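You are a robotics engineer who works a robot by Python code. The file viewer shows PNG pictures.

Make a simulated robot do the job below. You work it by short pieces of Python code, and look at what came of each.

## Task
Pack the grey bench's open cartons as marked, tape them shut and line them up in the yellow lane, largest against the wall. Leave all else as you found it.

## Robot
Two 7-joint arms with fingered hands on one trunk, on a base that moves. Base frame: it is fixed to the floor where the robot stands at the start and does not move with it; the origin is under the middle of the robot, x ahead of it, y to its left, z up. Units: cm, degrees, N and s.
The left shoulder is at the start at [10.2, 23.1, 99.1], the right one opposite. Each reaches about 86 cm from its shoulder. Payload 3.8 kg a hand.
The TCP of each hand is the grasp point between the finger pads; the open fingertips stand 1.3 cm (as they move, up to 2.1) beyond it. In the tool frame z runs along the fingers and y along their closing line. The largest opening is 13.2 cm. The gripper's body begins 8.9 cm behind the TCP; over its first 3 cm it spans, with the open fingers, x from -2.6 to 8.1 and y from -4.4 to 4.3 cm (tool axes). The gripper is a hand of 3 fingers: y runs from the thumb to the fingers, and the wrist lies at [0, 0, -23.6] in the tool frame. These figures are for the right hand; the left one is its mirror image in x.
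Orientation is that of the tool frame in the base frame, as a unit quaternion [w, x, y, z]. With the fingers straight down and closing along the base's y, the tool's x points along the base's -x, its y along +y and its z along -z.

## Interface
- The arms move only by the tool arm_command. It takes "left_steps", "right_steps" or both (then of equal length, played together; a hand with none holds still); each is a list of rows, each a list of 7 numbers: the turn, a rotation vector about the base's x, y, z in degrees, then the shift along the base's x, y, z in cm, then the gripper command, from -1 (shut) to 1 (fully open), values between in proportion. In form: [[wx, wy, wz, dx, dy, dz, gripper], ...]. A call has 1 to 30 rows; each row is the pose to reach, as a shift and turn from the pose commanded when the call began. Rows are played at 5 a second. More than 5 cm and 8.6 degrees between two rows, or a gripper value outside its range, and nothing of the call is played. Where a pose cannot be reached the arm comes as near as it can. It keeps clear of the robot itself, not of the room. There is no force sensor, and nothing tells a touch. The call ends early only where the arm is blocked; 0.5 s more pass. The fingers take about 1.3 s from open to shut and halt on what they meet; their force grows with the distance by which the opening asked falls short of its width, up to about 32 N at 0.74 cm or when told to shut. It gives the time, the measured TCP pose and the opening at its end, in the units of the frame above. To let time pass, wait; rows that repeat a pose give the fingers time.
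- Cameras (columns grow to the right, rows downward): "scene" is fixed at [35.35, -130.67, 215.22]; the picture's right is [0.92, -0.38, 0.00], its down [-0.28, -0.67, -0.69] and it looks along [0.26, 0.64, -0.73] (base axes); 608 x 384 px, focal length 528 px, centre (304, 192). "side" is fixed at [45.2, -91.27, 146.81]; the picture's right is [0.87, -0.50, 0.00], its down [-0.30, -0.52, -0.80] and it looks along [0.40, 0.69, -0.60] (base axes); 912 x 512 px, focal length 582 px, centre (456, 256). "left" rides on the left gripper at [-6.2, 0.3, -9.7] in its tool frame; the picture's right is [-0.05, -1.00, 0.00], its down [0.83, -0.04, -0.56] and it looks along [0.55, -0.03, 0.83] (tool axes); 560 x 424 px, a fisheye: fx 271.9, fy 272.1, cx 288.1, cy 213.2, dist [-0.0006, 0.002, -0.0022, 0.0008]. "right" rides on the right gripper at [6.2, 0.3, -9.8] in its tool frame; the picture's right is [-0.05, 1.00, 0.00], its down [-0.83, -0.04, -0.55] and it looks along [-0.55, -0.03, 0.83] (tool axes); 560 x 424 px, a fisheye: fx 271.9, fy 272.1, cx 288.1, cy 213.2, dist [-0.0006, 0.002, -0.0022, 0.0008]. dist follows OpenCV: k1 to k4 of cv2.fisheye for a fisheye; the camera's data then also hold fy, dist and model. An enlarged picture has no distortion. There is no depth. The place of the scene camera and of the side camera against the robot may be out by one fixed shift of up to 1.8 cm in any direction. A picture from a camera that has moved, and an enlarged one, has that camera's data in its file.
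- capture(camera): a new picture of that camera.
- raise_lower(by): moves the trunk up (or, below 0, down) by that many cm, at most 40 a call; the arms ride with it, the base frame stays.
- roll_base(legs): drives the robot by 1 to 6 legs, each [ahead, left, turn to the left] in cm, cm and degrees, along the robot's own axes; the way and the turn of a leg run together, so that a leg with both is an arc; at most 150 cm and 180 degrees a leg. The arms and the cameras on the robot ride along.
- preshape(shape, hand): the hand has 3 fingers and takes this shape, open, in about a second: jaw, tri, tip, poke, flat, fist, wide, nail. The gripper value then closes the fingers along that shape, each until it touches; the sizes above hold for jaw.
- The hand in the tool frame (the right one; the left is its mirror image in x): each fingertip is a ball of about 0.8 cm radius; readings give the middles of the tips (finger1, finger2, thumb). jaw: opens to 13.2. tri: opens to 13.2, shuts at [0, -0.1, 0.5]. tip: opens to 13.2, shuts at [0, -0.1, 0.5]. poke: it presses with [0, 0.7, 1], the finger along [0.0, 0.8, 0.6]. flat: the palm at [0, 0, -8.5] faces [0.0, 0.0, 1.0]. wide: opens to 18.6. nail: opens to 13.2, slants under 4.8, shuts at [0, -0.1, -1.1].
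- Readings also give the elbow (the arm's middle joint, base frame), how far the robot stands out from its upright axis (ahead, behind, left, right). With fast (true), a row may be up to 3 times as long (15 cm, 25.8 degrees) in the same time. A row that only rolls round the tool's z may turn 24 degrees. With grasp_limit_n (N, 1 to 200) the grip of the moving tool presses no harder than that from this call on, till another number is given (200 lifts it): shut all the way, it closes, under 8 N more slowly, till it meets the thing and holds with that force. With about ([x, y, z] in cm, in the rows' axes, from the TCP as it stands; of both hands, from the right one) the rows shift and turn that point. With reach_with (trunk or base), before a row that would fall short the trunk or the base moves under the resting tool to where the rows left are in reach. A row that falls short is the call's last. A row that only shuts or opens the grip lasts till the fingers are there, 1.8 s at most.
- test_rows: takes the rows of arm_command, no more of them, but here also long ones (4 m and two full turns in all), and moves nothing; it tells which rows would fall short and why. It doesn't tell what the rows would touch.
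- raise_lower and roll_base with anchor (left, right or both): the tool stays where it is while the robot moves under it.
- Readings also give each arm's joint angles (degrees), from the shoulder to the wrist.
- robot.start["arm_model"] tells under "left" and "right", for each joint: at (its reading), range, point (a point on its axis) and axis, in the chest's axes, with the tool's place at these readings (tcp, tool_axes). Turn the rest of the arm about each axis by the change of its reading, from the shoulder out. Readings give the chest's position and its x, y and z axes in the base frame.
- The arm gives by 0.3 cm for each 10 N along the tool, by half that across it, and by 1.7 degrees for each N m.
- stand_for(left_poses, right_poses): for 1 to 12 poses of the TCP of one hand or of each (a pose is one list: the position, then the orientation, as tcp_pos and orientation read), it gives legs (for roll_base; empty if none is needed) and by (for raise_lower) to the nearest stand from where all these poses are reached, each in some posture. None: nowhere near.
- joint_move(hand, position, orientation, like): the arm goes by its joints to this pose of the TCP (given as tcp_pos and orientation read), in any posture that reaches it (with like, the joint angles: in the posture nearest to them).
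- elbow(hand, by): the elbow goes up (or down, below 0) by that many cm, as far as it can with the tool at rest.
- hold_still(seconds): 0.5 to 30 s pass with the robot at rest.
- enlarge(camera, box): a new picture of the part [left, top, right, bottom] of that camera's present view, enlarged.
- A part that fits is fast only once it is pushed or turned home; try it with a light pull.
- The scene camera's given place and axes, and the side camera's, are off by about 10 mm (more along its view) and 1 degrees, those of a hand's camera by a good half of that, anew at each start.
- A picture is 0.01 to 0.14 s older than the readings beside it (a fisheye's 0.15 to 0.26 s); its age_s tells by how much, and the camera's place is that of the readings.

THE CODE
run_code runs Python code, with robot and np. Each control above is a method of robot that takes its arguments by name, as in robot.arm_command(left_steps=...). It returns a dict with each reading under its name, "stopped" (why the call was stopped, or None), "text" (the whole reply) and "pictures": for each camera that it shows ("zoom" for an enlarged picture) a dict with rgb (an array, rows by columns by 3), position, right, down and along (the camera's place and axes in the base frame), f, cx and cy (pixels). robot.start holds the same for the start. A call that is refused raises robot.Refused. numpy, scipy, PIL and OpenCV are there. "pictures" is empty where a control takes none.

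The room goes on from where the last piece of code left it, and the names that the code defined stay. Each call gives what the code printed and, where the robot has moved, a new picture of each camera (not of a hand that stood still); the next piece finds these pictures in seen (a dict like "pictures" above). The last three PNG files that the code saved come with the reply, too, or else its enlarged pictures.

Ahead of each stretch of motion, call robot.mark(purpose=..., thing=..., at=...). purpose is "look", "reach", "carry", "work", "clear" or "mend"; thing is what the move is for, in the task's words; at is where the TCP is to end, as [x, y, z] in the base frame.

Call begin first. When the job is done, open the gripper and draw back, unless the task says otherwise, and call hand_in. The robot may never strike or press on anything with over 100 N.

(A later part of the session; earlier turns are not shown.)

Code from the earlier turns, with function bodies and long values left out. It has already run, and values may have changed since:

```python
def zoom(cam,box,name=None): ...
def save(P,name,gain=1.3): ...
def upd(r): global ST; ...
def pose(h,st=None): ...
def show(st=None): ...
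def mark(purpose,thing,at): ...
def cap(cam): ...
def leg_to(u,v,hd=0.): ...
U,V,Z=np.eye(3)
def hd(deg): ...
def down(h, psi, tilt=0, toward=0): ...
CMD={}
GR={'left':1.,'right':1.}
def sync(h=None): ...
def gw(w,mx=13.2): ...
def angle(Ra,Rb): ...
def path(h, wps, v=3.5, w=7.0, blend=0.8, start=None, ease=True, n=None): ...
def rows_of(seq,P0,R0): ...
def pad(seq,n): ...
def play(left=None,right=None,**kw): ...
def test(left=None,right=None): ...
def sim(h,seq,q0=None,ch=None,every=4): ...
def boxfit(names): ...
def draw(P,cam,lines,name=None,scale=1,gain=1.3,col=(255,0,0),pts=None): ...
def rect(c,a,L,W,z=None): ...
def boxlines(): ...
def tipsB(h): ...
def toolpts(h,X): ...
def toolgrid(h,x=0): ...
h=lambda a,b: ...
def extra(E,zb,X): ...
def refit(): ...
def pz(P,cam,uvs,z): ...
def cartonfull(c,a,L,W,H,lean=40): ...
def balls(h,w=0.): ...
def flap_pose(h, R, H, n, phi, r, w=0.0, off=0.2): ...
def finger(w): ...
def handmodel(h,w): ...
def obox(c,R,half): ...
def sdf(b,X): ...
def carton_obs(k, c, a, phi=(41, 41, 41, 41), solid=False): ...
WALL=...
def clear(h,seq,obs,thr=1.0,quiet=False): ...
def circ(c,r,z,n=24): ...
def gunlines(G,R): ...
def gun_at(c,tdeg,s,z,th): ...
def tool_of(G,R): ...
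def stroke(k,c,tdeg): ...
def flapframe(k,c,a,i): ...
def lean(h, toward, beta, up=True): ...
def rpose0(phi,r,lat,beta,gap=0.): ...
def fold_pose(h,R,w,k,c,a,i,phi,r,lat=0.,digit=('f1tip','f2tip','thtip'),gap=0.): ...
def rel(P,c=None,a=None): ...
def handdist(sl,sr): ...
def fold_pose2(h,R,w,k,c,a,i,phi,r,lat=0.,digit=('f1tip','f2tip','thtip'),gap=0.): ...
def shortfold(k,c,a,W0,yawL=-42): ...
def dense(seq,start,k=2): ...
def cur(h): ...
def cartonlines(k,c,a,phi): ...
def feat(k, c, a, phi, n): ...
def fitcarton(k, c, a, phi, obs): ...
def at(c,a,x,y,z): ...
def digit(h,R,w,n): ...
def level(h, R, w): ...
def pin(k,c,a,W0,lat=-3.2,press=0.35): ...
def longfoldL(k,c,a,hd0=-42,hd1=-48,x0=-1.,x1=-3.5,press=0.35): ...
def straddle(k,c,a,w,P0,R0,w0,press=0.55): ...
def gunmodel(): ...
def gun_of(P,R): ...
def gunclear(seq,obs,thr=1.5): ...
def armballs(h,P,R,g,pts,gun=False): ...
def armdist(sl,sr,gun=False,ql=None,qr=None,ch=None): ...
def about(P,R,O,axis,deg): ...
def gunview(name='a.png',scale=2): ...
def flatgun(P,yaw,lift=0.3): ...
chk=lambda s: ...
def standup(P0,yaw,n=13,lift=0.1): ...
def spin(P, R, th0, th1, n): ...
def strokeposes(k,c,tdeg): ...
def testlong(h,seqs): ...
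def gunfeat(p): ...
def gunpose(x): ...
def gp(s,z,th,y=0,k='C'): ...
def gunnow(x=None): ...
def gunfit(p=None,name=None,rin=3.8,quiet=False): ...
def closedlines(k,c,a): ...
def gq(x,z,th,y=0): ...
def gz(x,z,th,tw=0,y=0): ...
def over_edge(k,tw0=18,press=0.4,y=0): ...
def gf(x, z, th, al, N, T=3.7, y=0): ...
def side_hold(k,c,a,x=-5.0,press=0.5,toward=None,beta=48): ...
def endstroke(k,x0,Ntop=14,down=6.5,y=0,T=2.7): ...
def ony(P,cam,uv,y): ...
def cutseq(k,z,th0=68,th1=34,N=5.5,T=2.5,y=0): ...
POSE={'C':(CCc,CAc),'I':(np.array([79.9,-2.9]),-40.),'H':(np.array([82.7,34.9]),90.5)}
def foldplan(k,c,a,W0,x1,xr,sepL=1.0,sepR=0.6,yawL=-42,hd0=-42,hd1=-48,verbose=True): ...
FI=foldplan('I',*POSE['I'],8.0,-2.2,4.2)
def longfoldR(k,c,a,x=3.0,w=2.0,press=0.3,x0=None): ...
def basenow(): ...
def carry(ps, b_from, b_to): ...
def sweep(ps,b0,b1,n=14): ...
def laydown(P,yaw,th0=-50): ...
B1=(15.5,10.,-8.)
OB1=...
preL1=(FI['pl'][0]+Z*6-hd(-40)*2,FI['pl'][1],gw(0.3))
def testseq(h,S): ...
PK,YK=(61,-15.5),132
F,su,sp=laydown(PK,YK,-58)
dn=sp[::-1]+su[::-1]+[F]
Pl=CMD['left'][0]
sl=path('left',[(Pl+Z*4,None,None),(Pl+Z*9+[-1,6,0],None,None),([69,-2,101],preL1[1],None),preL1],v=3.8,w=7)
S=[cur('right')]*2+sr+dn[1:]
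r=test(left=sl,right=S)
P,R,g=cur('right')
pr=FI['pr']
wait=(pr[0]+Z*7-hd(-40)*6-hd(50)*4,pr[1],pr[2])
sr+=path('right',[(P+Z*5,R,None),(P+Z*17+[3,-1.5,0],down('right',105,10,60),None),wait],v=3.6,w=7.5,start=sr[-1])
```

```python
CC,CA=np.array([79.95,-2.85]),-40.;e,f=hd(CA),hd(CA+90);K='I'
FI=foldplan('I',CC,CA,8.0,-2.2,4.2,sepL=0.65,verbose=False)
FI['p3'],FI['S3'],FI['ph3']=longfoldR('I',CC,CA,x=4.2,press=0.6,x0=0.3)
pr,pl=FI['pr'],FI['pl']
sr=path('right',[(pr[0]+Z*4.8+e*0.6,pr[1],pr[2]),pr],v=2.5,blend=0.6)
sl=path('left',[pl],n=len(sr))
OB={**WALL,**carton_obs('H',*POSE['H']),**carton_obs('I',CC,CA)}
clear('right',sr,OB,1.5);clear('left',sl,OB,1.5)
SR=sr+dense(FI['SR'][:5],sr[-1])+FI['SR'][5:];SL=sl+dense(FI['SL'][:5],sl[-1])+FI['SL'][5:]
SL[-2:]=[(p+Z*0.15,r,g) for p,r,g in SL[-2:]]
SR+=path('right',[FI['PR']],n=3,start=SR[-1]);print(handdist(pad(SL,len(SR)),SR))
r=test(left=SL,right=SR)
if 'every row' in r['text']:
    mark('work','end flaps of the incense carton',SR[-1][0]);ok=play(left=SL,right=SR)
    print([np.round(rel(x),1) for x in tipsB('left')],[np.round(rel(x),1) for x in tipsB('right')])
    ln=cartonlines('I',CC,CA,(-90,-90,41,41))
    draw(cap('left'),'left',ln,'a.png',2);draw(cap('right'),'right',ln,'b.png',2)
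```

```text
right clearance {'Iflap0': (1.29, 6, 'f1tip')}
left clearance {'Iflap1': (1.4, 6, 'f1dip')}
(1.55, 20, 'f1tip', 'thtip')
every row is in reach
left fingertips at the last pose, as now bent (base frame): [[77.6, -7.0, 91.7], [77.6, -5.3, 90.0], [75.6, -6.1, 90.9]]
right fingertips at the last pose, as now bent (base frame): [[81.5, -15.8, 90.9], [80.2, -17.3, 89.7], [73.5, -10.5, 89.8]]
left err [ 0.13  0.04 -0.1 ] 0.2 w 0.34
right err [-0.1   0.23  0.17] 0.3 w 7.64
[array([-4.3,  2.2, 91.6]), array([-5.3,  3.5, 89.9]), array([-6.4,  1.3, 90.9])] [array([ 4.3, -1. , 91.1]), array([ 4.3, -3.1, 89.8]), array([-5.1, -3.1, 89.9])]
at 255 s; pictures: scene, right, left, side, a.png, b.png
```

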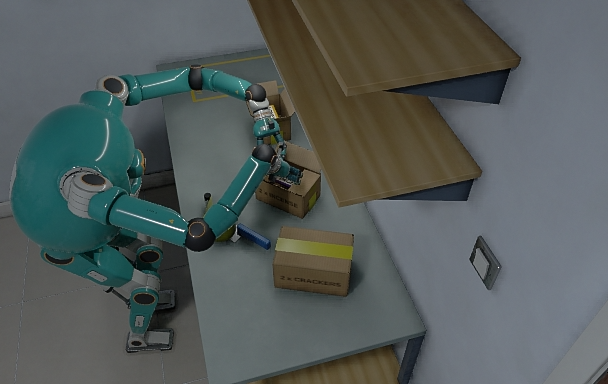

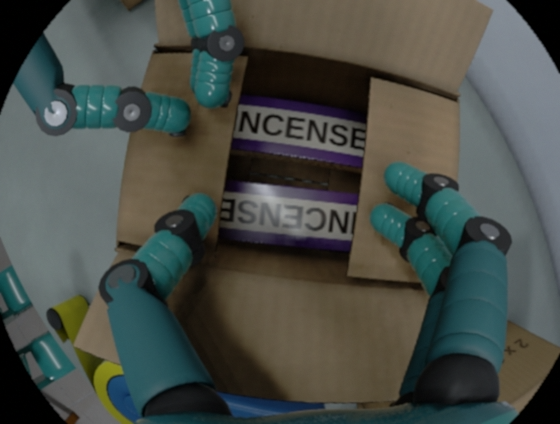

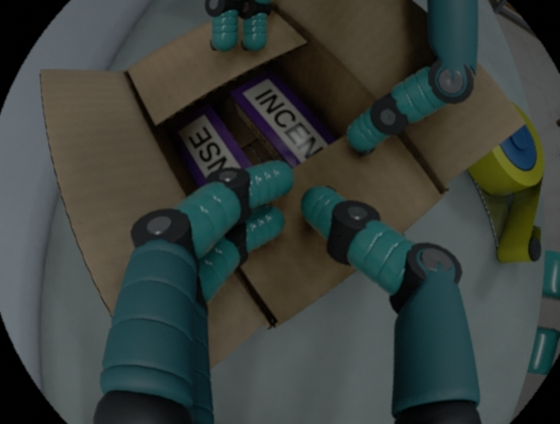

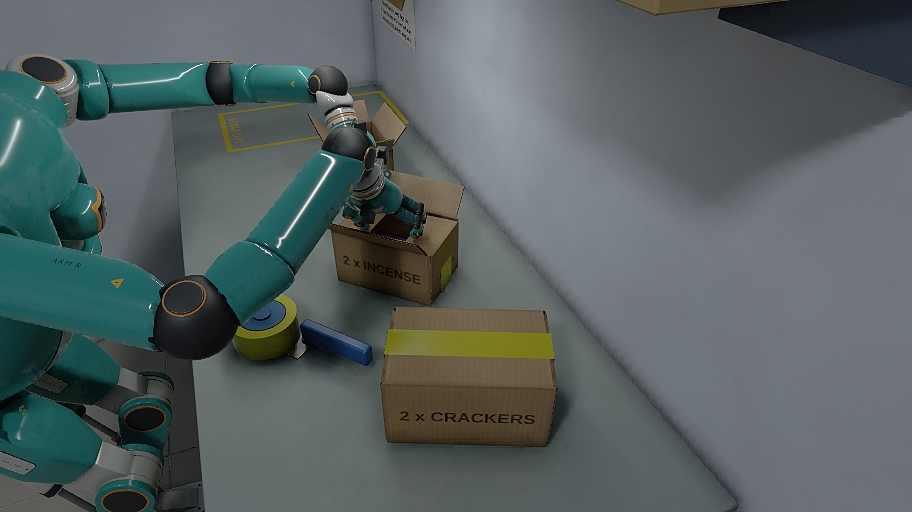

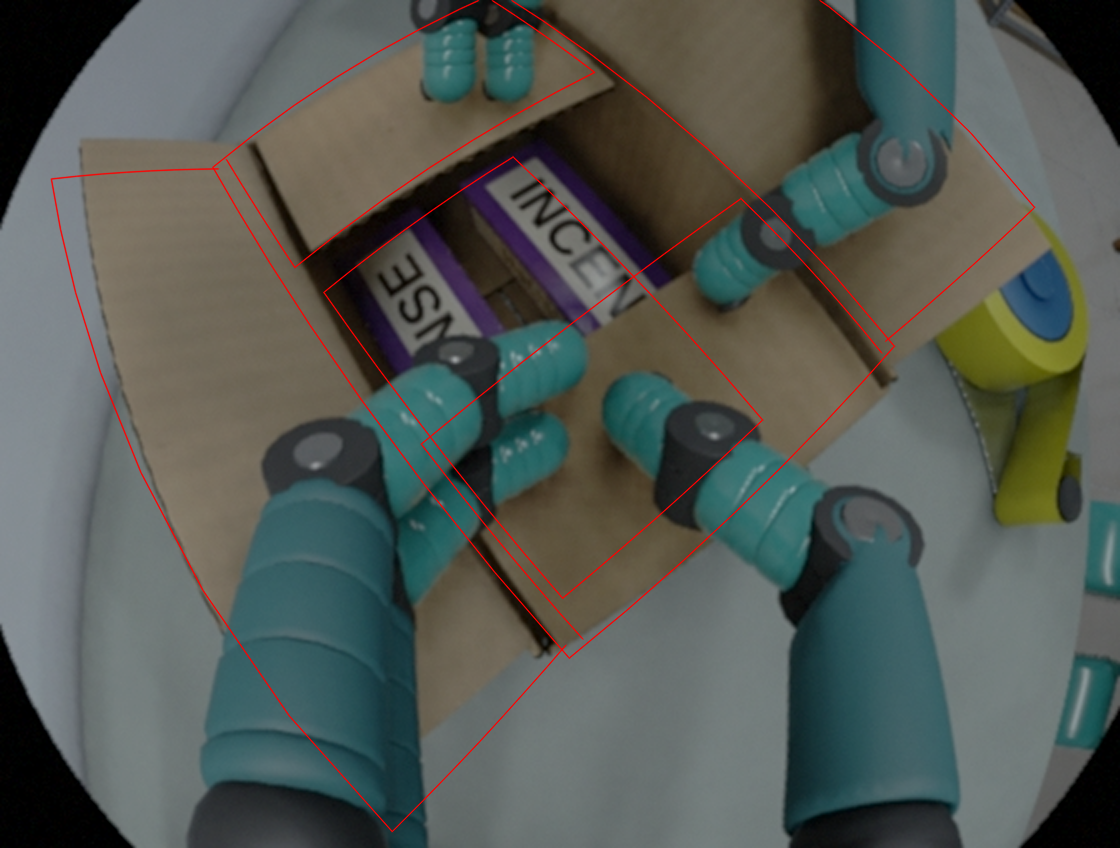

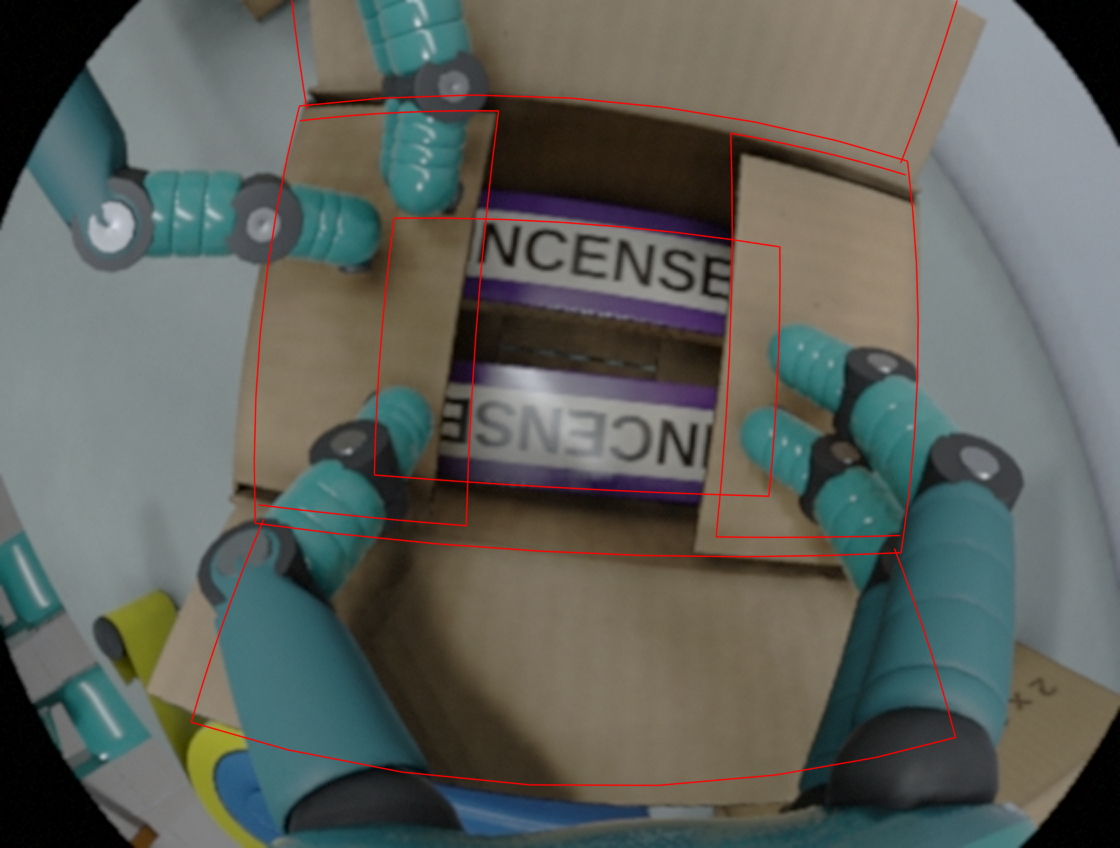

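```python
Rp=cap('right');Lp=cap('left');Zs=cap('side')
CC,CA,PH=fitcarton('I',CC,CA,(-90,-90,41,41),[(Zs,'side',{'b+-':(432,305),'b--':(338,283)}),(Rp,'right',{'t-+':(154,46),'t++':(459,96),'t--':(116,246),'f0+':(371,77),'f0-':(347,275),'f2+':(492,10),'f3-':(74,346)}),(Lp,'left',{'t-+':(273,328),'t--':(447,190),'t++':(124,70),'f2+':(40,69),'f0+':(156,125),'f0-':(306,43),'f3-':(526,123)})])
e,f=hd(CA),hd(CA+90)
print([np.round(rel(x),1) for x in tipsB('left')],[np.round(rel(x),1) for x in tipsB('right')])
p2,S2,ph2=longfoldL('I',CC,CA,-42,-48,x0=-0.2,x1=-2.2)
S2=[(p+f*np.interp(q,[-72,-34],[0.8,0]),r,g) for (p,r,g),q in zip(S2,ph2)];S2[-1]=(S2[-1][0]+Z*0.1,*S2[-1][1:])
P=CMD['left'][0]
sl=path('left',[(P+Z*3-e*0.3,None,None),(P+Z*7.5+f*1.5,None,None),(p2[0]+Z*6.5-f*1.5-e*1.5,p2[1],None),(p2[0]+Z*3+f*0.3,None,None),p2],v=2.8,blend=0.5)
OB={**WALL,**carton_obs('H',*POSE['H']),**carton_obs('I',CC,CA,(-90,-90,PH[2],PH[3]))}
clear('left',sl[1:],OB,2);clear('left',S2,lambda i:{**WALL,**carton_obs('H',*POSE['H']),**carton_obs('I',CC,CA,(-90,-90,ph2[i],42))},2)
clear('right',[cur('right')]*len(ph2),lambda i:carton_obs('I',CC,CA,(None,None,ph2[i],42)),2)
print(handdist(S2,[cur('right')]*len(S2)))
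SL=sl+dense(S2[:5],sl[-1])+S2[5:]
testseq('left',SL)
```

```text
fit [ 79.62  -2.92 -44.9  -92.8  -90.    40.06  39.59] rms 0.12
[array([-4.3,  2.1, 91.6]), array([-5.4,  3.3, 89.9]), array([-6.3,  1. , 90.9])] [array([ 4.5, -0.4, 91.1]), array([ 4.7, -2.4, 89.8]), array([-4.6, -3.3, 89.9])]
left clearance {'Iflap2': (1.66, 9, 'thdip')}
left clearance {'Iflap1': (0.47, 12, 'f2tip'), 'Iwall2': (1.02, 12, 'f2dip'), 'Iflap2': (-0.15, 12, 'f2tip')}
right clearance {'Iflap2': (-0.1, 9, 'f1tip'), 'Iwall3': (1.39, 12, 'thdip'), 'Iflap3': (1.28, 12, 'thdip')}
(3.17, 12, 'thdist', 'thtip')
    left hand would fall short: row 9, 10, 11, 12 (row 9: the arm is stretched; short by 1.6 cm and 0.0 degrees; another posture of the arm reaches the last pose; with reach_with the robot looks for a place from which the rows are in
at 255 s; pictures: scene, side
```

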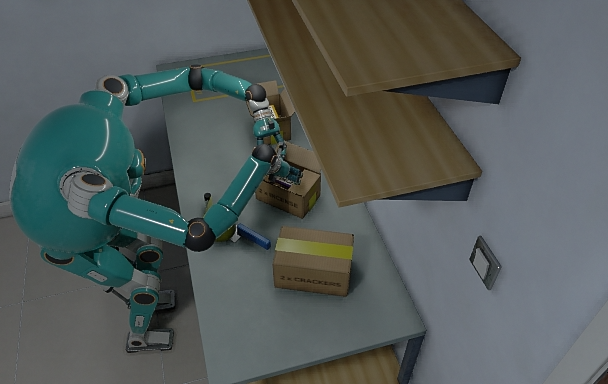

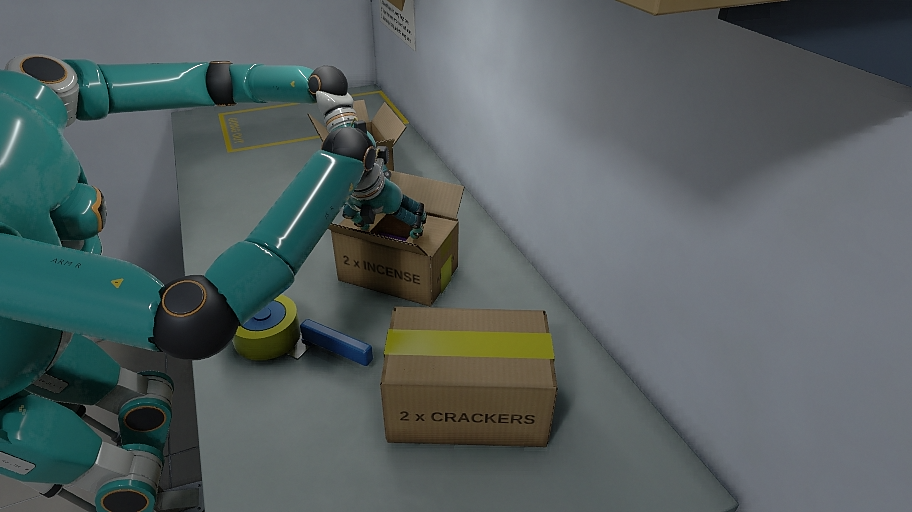

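```python
p2,S2,ph2=longfoldL('I',CC,CA,-24,-42,x0=-1.0,x1=-2.2)
S2=[(p+f*np.interp(q,[-72,-34],[0.8,0]),r,g) for (p,r,g),q in zip(S2,ph2)];S2[-1]=(S2[-1][0]+Z*0.1,*S2[-1][1:])
P=CMD['left'][0]
sl=path('left',[(P+Z*3-e*0.3,None,None),(P+Z*7.5+f*1.5,None,None),(p2[0]+Z*6.5-f*1.5-e*1.5,p2[1],None),(p2[0]+Z*3+f*0.3,None,None),p2],v=2.8,blend=0.5)
Pn,Rn=about(*CMD['right'],tipsB('right')[2],Z,-4.5);PRn=(Pn-f*0.15,Rn,GR['right'])
sr=path('right',[PRn],n=4)
clear('left',sl[1:],OB,2);clear('left',S2,lambda i:{**WALL,**carton_obs('H',*POSE['H']),**carton_obs('I',CC,CA,(-90,-90,ph2[i],42))},2)
clear('right',[PRn]*len(ph2),lambda i:carton_obs('I',CC,CA,(None,None,ph2[i],42)),2)
print(handdist(S2,[PRn]*len(S2)))
SL=sl+dense(S2[:5],sl[-1])+S2[5:]
sim('left',SL,every=5)
if testseq('left',SL):
    mark('work','long flap of the incense carton',SL[-1][0]);ok=play(left=SL,right=sr)
    print([np.round(rel(x),1) for x in tipsB('left')],[np.round(rel(x),1) for x in tipsB('right')])
    ln=cartonlines('I',CC,CA,(None,None,-90,41))
    draw(cap('left'),'left',ln,'a.png',2);draw(cap('right'),'right',ln,'b.png',2)
```

```text
left clearance {'Iflap2': (1.66, 10, 'thdip')}
left clearance {'Iflap1': (0.47, 12, 'f2tip'), 'Iwall2': (1.01, 12, 'f2dip'), 'Iflap2': (-0.15, 12, 'f2tip')}
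right clearance {'Iflap2': (0.77, 10, 'f1tip'), 'Iwall3': (1.33, 0, 'thdist'), 'Iflap3': (1.23, 0, 'thdip')}
(3.02, 12, 'thdip', 'thtip')
0 [76.7  2.7 92.1] [  89   52  -48   88  -84   61 -115] err 0.0 0.0 elb [ 57.  43. 103.] reach 48.7
5 [83.1  5.2 99.1] [  95   53  -44   77  -80   63 -119] err 0.0 0.0 elb [ 58.  42. 106.] reach 52.4
10 [91.2  6.9 93.9] [  92   45  -42   57  -79   57 -133] err 0.0 0.0 elb [ 58.  39. 103.] reach 57.3
15 [89.4  5.  93.7] [  92   45  -44   61  -80   56 -129] err 0.0 0.0 elb [ 58.  39. 103.] reach 56.4
20 [87.2  2.6 94.3] [  94   44  -45   63  -80   59 -128] err 0.0 0.0 elb [ 59.  38. 103.] reach 56.0
25 [80.6  0.1 93.3] [  94   45  -48   74  -81   63 -124] err 0.0 0.0 elb [ 58.  39. 103.] reach 53.1
29 [79.5  0.4 91.3] [  93   45  -48   73  -81   65 -128] err 0.0 0.0 elb [ 58.  38. 103.] reach 53.3
    every row is in reach
left err [-0.05  0.22 -0.07] 0.5 w 0.22
right err [0.01 0.1  0.3 ] 0.6 w 8.02
[array([-1. ,  2.3, 91.7]), array([-2.3,  3.3, 89.9]), array([-3.2,  1.3, 90.8])] [array([ 4.9, -1.3, 91.2]), array([ 5.4, -3.3, 90. ]), array([-4.4, -3.5, 90. ])]
at 262 s; pictures: scene, right, left, side, a.png, b.png
```

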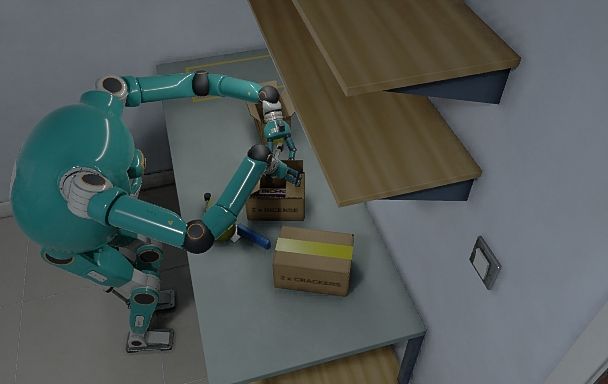

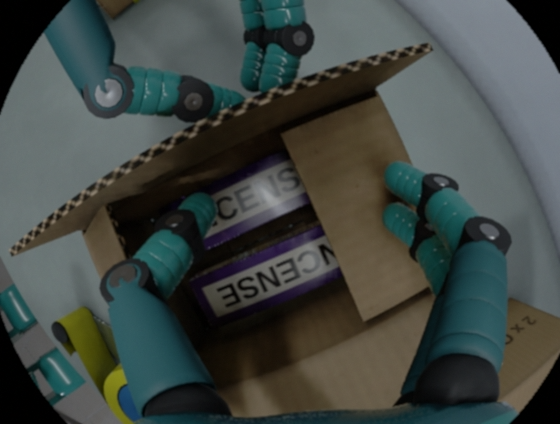

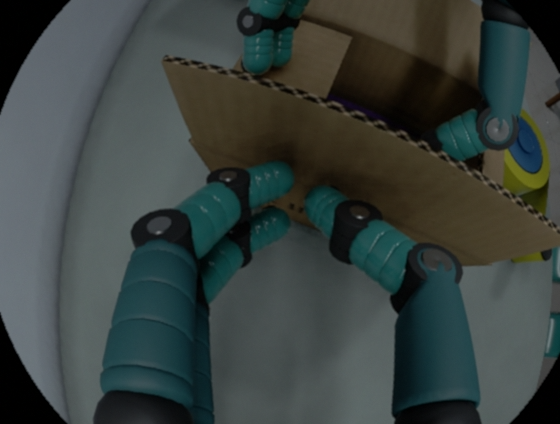

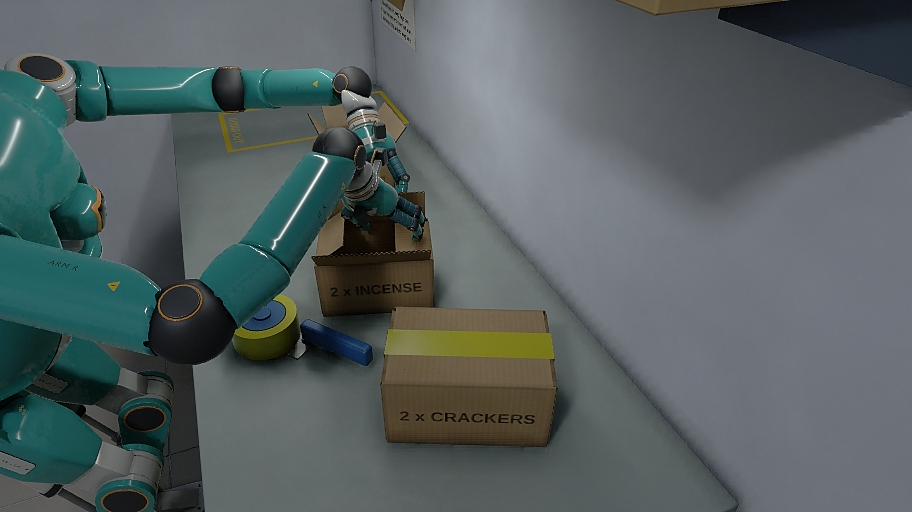

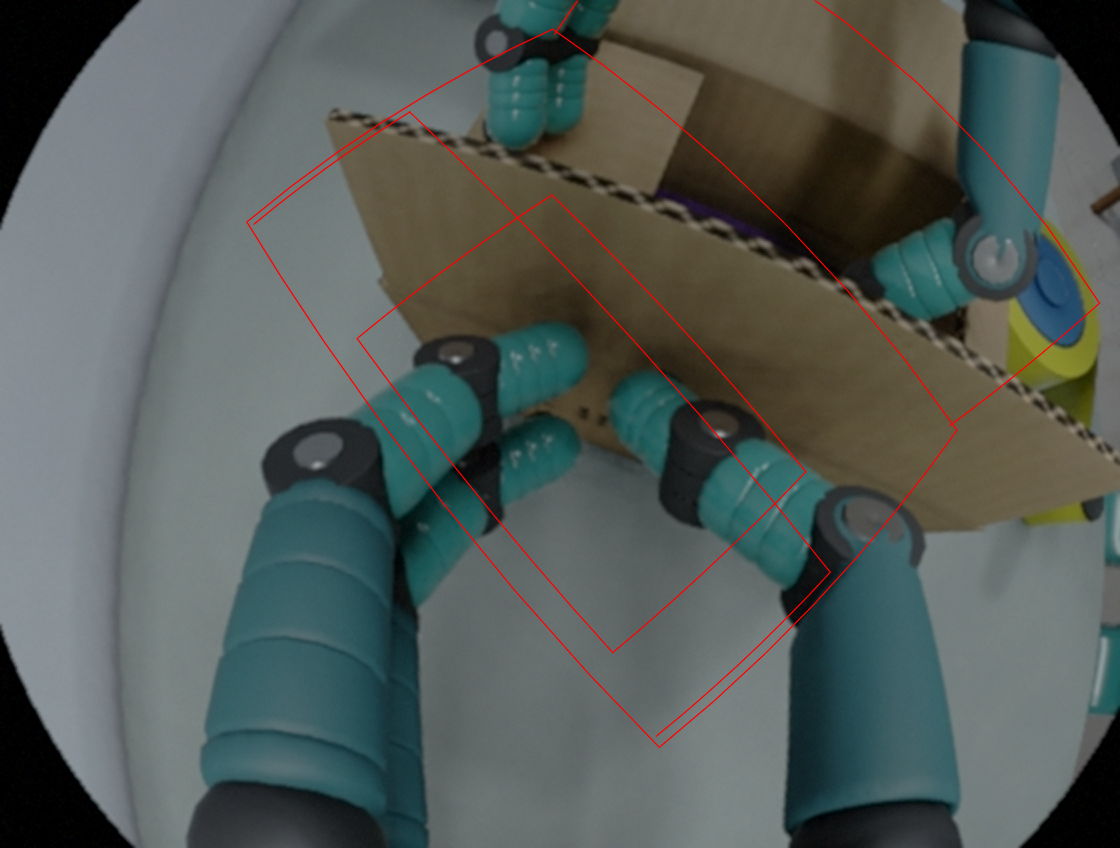

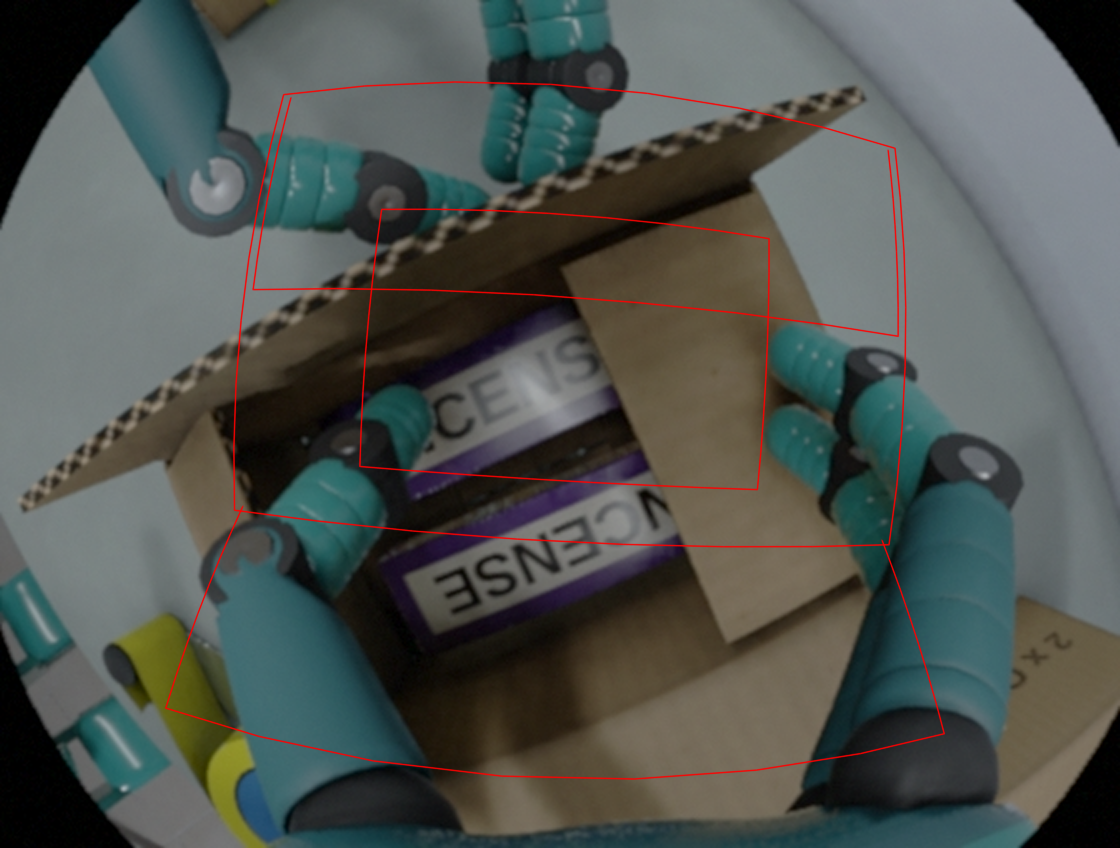

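```python
Rp=cap('right');Lp=cap('left');Zs=zoom('side',[290,170,470,330]);save(Zs,'c.png',1.5)
Ss=cap('side')
CC,CA,PH=fitcarton('I',(76,-5),-22,(-90,-50,0,41),[(Ss,'side',{'b+-':(434,307),'b--':(324,315)}),(Rp,'right',{'t++':(377,90),'f0+':(281,134),'f0-':(364,320),'f2+':(432,45),'f2-':(11,252),'f1+':(106,206),'t-+':(83,232),'f3+':(560,320)}),(Lp,'left',{'f2+':(165,58),'f0-':(351,37),'t++':(190,140)})])
e,f=hd(CA),hd(CA+90)
print([np.round(rel(x),1) for x in tipsB('left')],[np.round(rel(x),1) for x in tipsB('right')],rel(CMD['right'][0]))
ln=cartonlines('I',CC,CA,PH)
draw(Lp,'left',ln,'a.png',2);draw(Rp,'right',ln,'b.png',2);draw(Zs,'side',ln,'c.png',1.5)
O=carton_obs('I',CC,CA,PH);clear('right',[(*pose('right'),gw(8.2))],O,1.5);clear('left',[(*pose('left'),gw(0.3))],O,1.5)
```

```text
fit [ 74.82  -6.53 -16.03 -94.42 -51.07  -4.46  -2.97] rms 0.32
[array([ 3.8,  7.3, 91.7]), array([ 3.2,  8.8, 89.9]), array([ 1.4,  7.5, 90.8])] [array([ 7.3,  1.3, 91.2]), array([ 6.7, -0.7, 90. ]), array([-1.9,  3.9, 90. ])] [ 2.49  1.78 90.41]
right clearance {'Iflap0': (0.01, 0, 'f2tip'), 'Iflap1': (-0.27, 0, 'thmid'), 'Iwall2': (1.28, 0, 'thtip'), 'Iflap2': (1.12, 0, 'thtip'), 'Iflap3': (0.75, 0, 'f2prox')}
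left clearance {'Iwall2': (1.25, 0, 'thtip'), 'Iflap2': (0.5, 0, 'f1tip')}
at 262 s; pictures: a.png, b.png, c.png
```

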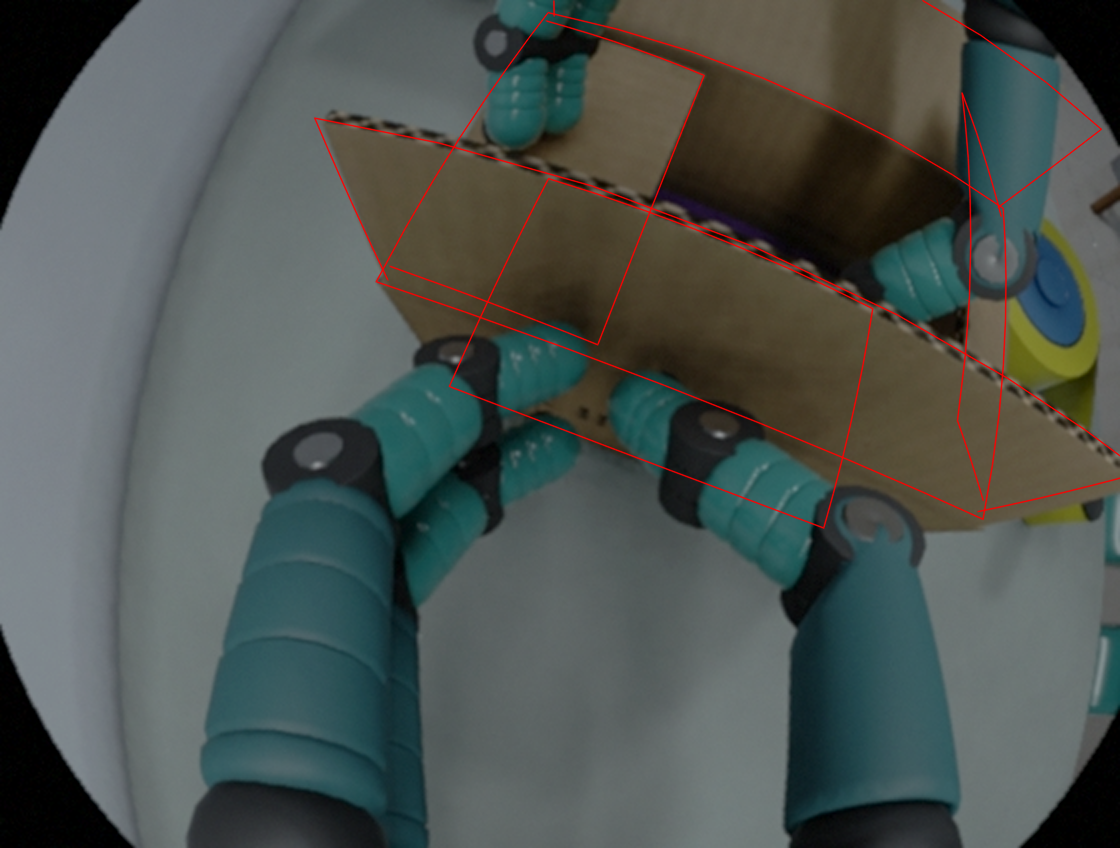

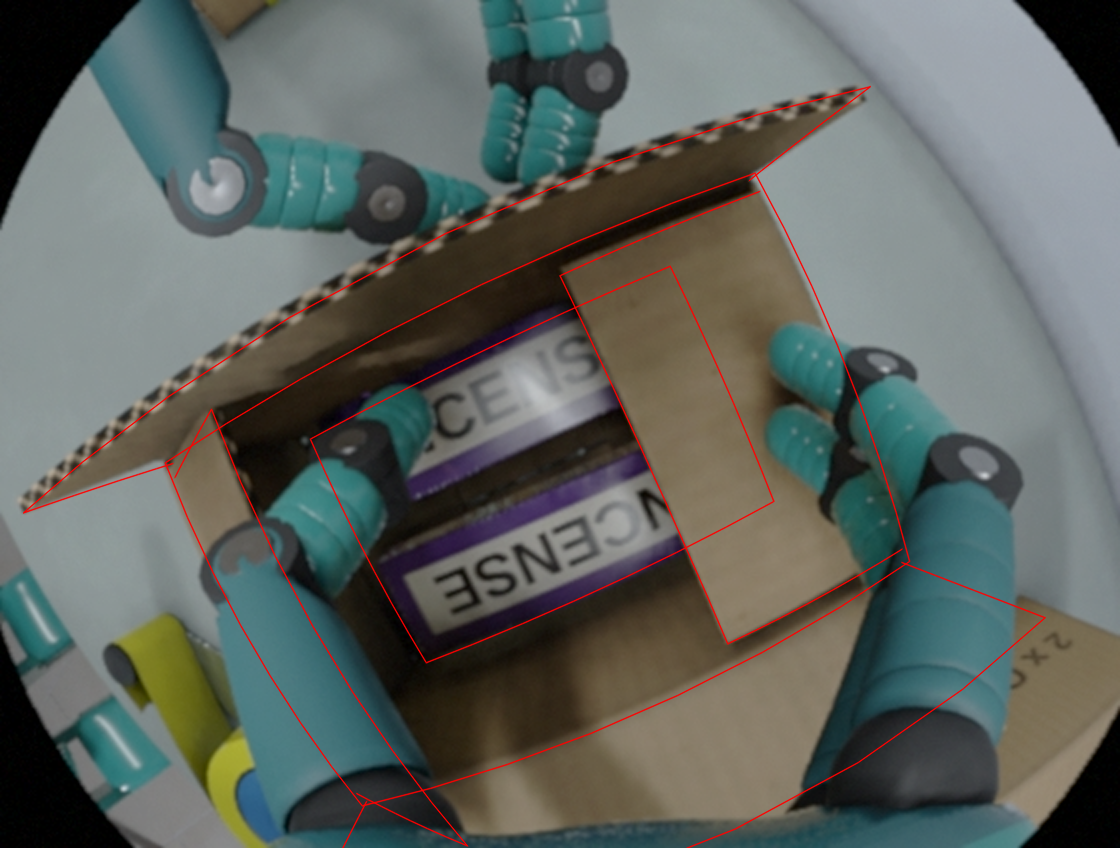

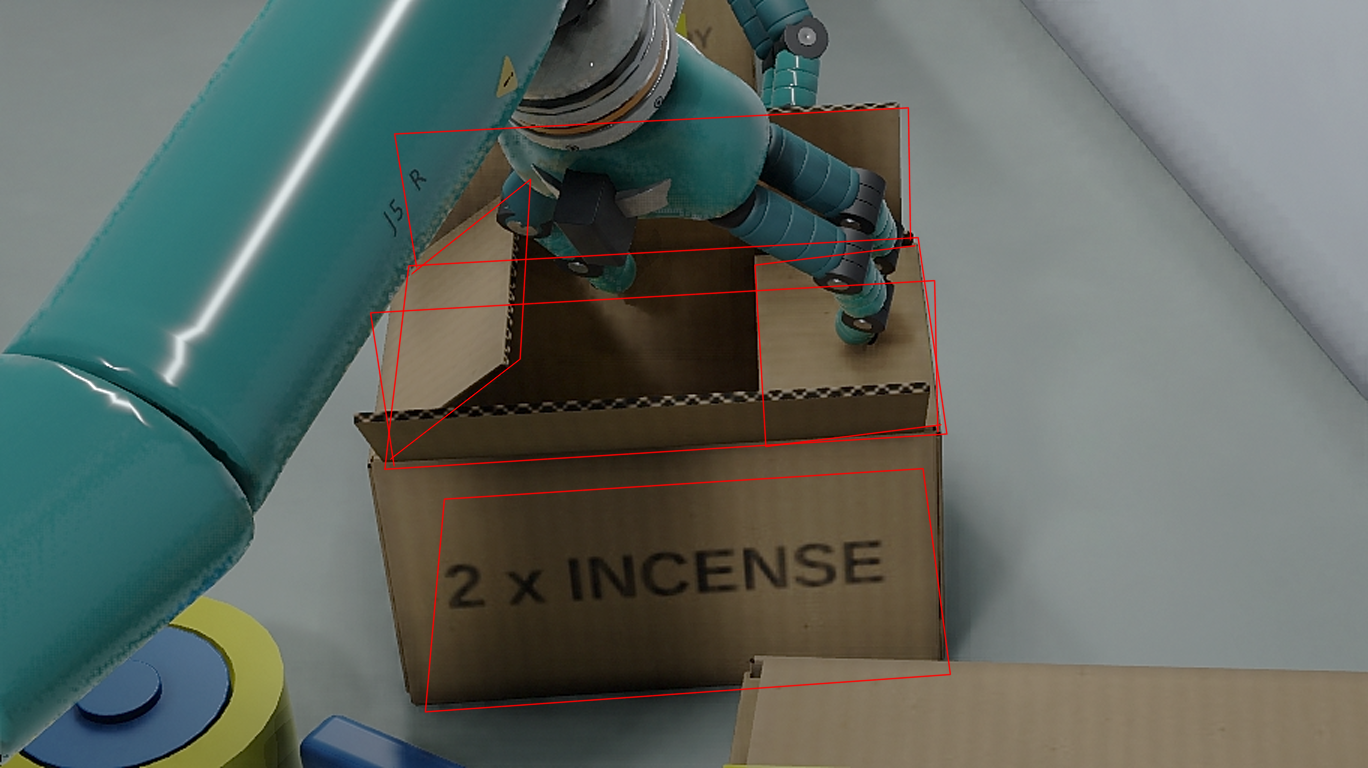

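```python
CC,CA,PH=fitcarton('I',CC,CA,(-93,-50,-4,41),[(Zs,'side',{'b--':(412/1.5,704/1.5),'t--':(370/1.5,460/1.5),'t+-':(941/1.5,432/1.5),'f3-':(356/1.5,416/1.5),'f3+':(928/1.5,386/1.5),'f1-':(506/1.5,362/1.5),'f2+':(899/1.5,105/1.5)}),(Rp,'right',{'t++':(377,90),'f0+':(281,134),'f0-':(364,320),'f2+':(432,45),'f2-':(11,252),'f1+':(106,206),'t-+':(83,232)}),(Lp,'left',{'f2+':(165,58),'f0-':(351,37),'t++':(190,140)})])
e,f=hd(CA),hd(CA+90)
print([np.round(rel(x),1) for x in tipsB('left')],[np.round(rel(x),1) for x in tipsB('right')])
c0=(*CC,CA);c1=(78.2,-2.8,-35.)
PRc=(CMD['right'][0]+f*1.15+Z*0.12,CMD['right'][1],GR['right'])
sr=path('right',[PRc]+sweep(PRc,c0,c1,5)[1:],v=1.0,w=2.5,blend=0.4)
tl=tipsB('left')[2];Pl,Rl,gl=cur('left')
wl=[(Pl+(p[0]-tl),Rl,gl) for p in sweep((tl,np.eye(3)),c0,c1,5)]
# the left keeps pace with the carton's turn that the right hand has made so far
sl=[]
for P,R,g in sr:
    t=angle(R,PRc[1])/abs(c1[2]-c0[2]);sl.append((Pl+carry((tl,np.eye(3)),c0,tuple(np.array(c0)+(np.array(c1)-c0)*t))[0]-tl,Rl,gl))
print(len(sr),sr[-1][0],sl[-1][0],handdist(sl,sr))
r=test(left=sl,right=sr)
if 'every row' in r['text']:
    mark('mend','incense carton',sr[-1][0]);ok=play(left=sl,right=sr)
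    ln=cartonlines('I',c1[:2],c1[2],PH);Rp=cap('right');Lp=cap('left');Zs=zoom('side',[290,170,470,330])
    draw(Lp,'left',ln,'a.png',2);draw(Rp,'right',ln,'b.png',2);draw(Zs,'side',ln,'c.png',1)
```

```text
fit [ 74.7   -6.5  -16.49 -94.67 -51.34  -4.11  37.94] rms 0.09
[array([ 3.9,  7.3, 91.7]), array([ 3.3,  8.9, 89.9]), array([ 1.5,  7.5, 90.8])] [array([ 7.4,  1.4, 91.2]), array([ 6.9, -0.6, 90. ]), array([-1.8,  3.9, 90. ])]
11 [82.03 -1.87 90.53] [84.93  2.64 91.28] (1.66, 10, 'thdip', 'thtip')
every row is in reach
left fingertips at the last pose, as now bent (base frame): [[85.8, -8.0, 91.7], [85.9, -6.3, 90.0], [83.6, -7.0, 90.9]]
right fingertips at the last pose, as now bent (base frame): [[84.6, -14.5, 91.0], [82.9, -15.7, 89.8], [79.3, -6.5, 89.9]]
left err [0.1 0.1 0. ] 0.6 w 0.3
right err [-0.07  0.06  0.48] 0.8 w 8.17
at 264 s; pictures: scene, right, left, side, a.png, b.png, c.png
```

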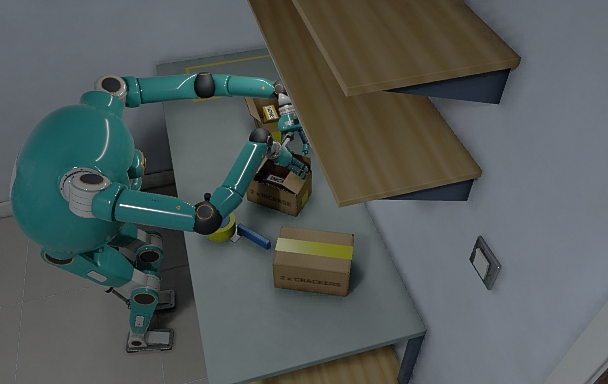

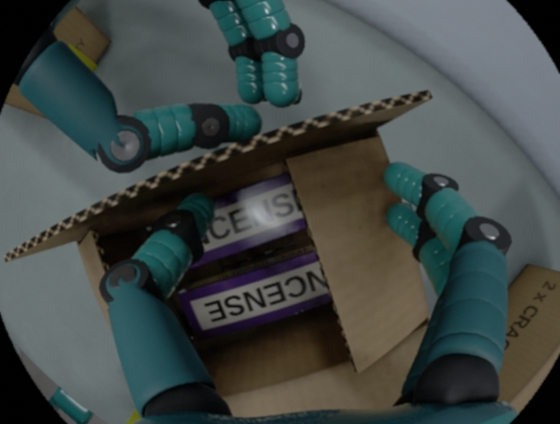

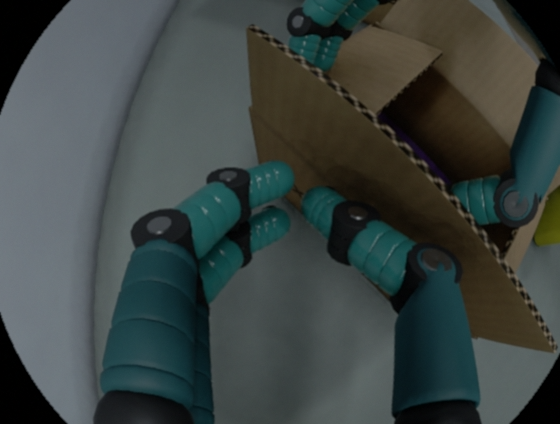

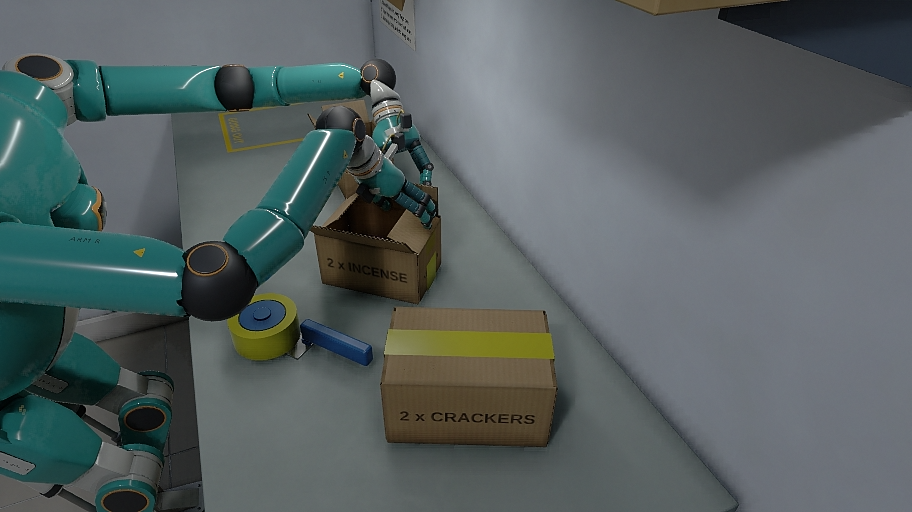

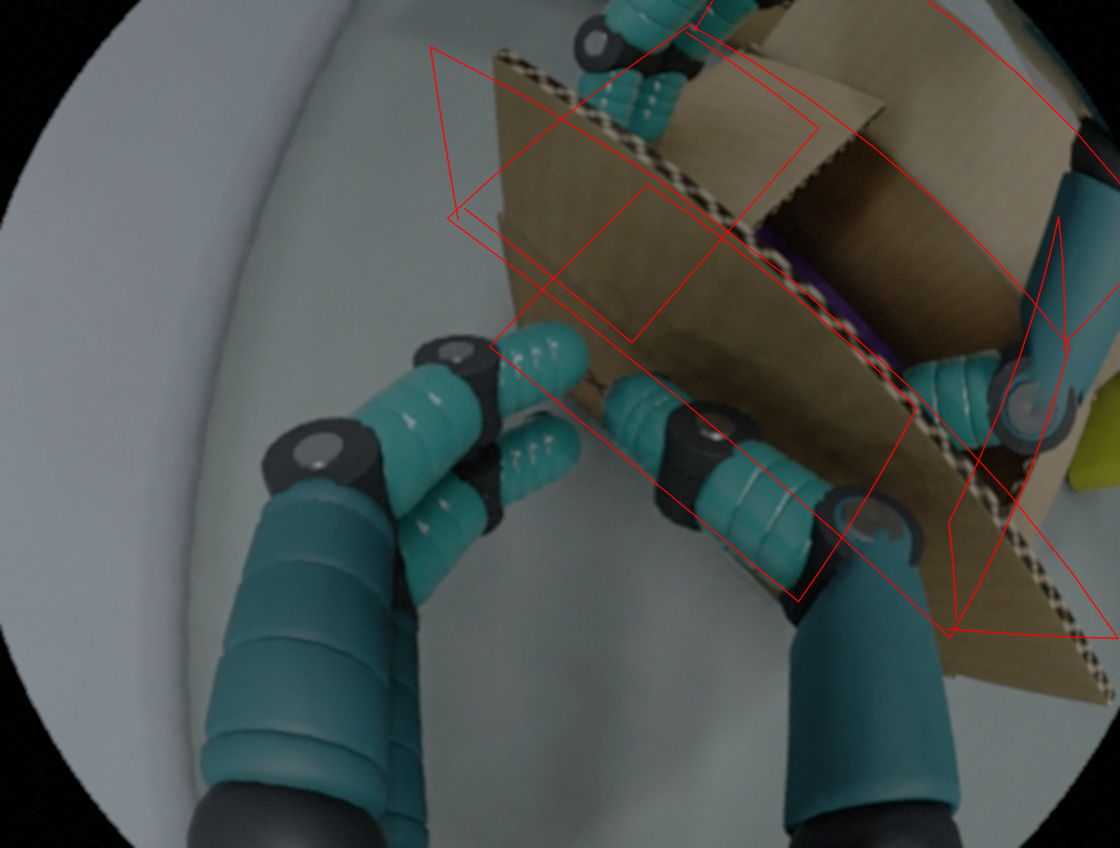

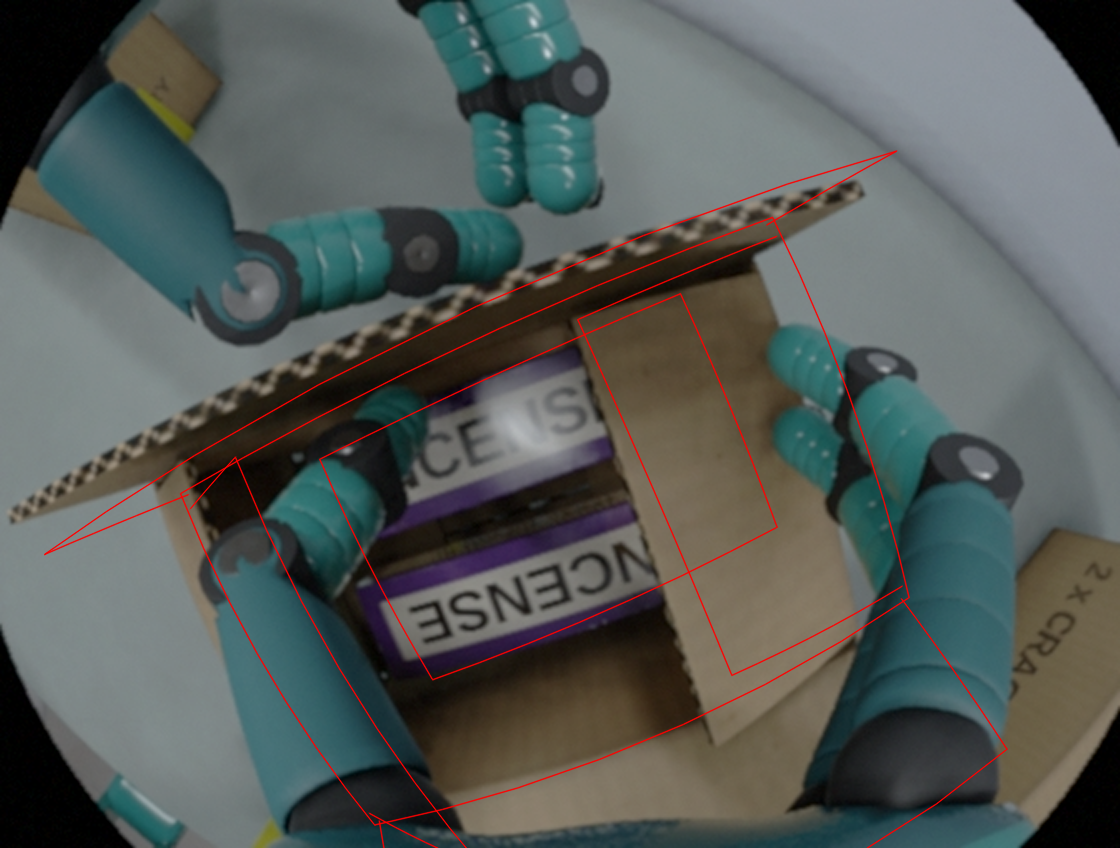

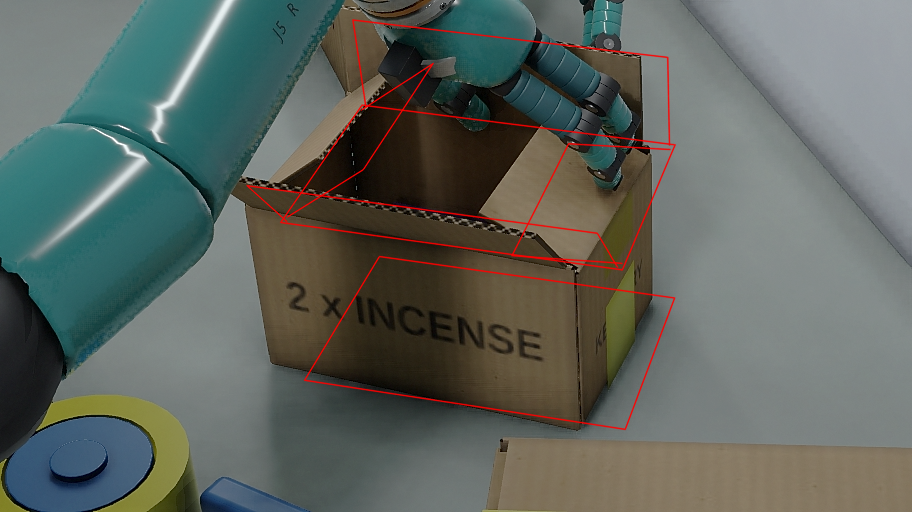

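```python
CC,CA,PH=fitcarton('I',(76.8,-1.8),-38,(-72,-50,-4,38),[(Zs,'side',{'b--':(272,363),'b+-':(579,429),'t+-':(580,268),'t++':(652,150),'f3+':(537,235),'f0-':(481,212),'f2+':(641,56),'b++':(653,298)}),(Rp,'right',{'t++':(378,128),'f0+':(286,160),'f0-':(357,372),'f2+':(430,94),'f2-':(5,258),'f1+':(94,230)}),(Lp,'left',{'f2+':(250,27),'f0-':(442,52),'t++':(250,107),'f2-':(556,348)})])
e,f=hd(CA),hd(CA+90)
print([np.round(rel(x),1) for x in tipsB('left')],[np.round(rel(x),1) for x in tipsB('right')],rel(CMD['right'][0]))
WP=12.6
PR=pin('I',CC,CA,WP,lat=-2.9,press=0.25)
print(rel(PR[0]),[np.round(rel(PR[0]+digit('right',PR[1],WP,n)),1) for n in('f1tip','f2tip','thtip')])
P,R,g=cur('right')
sr=path('right',[(P+Z*2.2+e*0.4-f*1.0,None,None),(at(CC,CA,2.2,-0.3,95.6),PR[1],None),(PR[0]+Z*4.8+f*0.3,PR[1],PR[2]),(PR[0]+Z*3.0,PR[1],PR[2])],v=1.3,w=5,blend=0.4)
sr+=path('right',[PR],v=0.9,start=sr[-1])
OB=carton_obs('I',CC,CA,(-60,-51,5,38))
for i in range(len(sr)): print(i,np.round(rel(sr[i][0]),1),round((sr[i][2]+1)*6.6,1),clear('right',[sr[i]],OB,0.6,True))
```

```text
fit [ 76.96  -1.87 -40.   -68.08 -49.87  -1.96  39.27] rms 0.10
[array([ 4.8,  8.5, 91.7]), array([ 3.6,  9.6, 90. ]), array([ 2.7,  7.7, 91. ])] [array([ 8.6,  3.2, 91.5]), array([ 8.7,  1. , 90.4]), array([-0.8,  4.8, 90.3])] [ 3.88  3.26 90.53]
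[-0.   -2.9  90.52] [array([ 7. , -1.1, 91.1]), array([ 7.2, -3.2, 89.8]), array([-7.1, -3.1, 89.8])]
0 [ 3.9  3.1 90.9] 8.0 {'Iwall0': (0.45, 0, 'f2tip'), 'Iflap0': (-0.7, 0, 'f2tip'), 'Iflap2': (0.48, 0, 'thtip')}
1 [ 4.1  2.6 91.9] 8.0 {'Iflap0': (0.27, 0, 'f2tip')}
2 [ 4.1  2.1 92.9] 8.0 {}
3 [ 3.7  1.5 93.5] 8.0 {}
4 [ 3.2  1.  94.2] 8.0 {}
5 [ 2.7  0.4 94.8] 8.0 {}
6 [ 2.3 -0.2 95.5] 8.0 {}
7 [ 1.5 -1.  95.5] 9.5 {}
8 [ 0.6 -1.9 95.4] 11.2 {}
9 [ 0.  -2.6 95. ] 12.6 {}
10 [ 0.  -2.8 93.9] 12.6 {}
11 [-0.  -2.9 93.5] 12.6 {'Iflap1': (0.32, 0, 'thtip')}
12 [-0.  -2.9 93.2] 12.6 {'Iflap1': (0.09, 0, 'thtip')}
13 [-0.  -2.9 92.4] 12.6 {'Iflap0': (0.04, 0, 'f2tip'), 'Iflap1': (-0.52, 0, 'thtip')}
14 [-0.  -2.9 91.6] 12.6 {'Iflap0': (-0.7, 0, 'f2tip'), 'Iflap1': (-0.72, 0, 'thtip')}
15 [-0.  -2.9 90.8] 12.6 {'Iflap0': (-0.52, 0, 'f2tip'), 'Iflap1': (-0.91, 0, 'thdist')}
16 [-0.  -2.9 90.5] 12.6 {'Iflap0': (-0.66, 0, 'f2dist'), 'Iflap1': (-0.87, 0, 'thdist')}
at 264 s; pictures: none, as the robot has not moved
```

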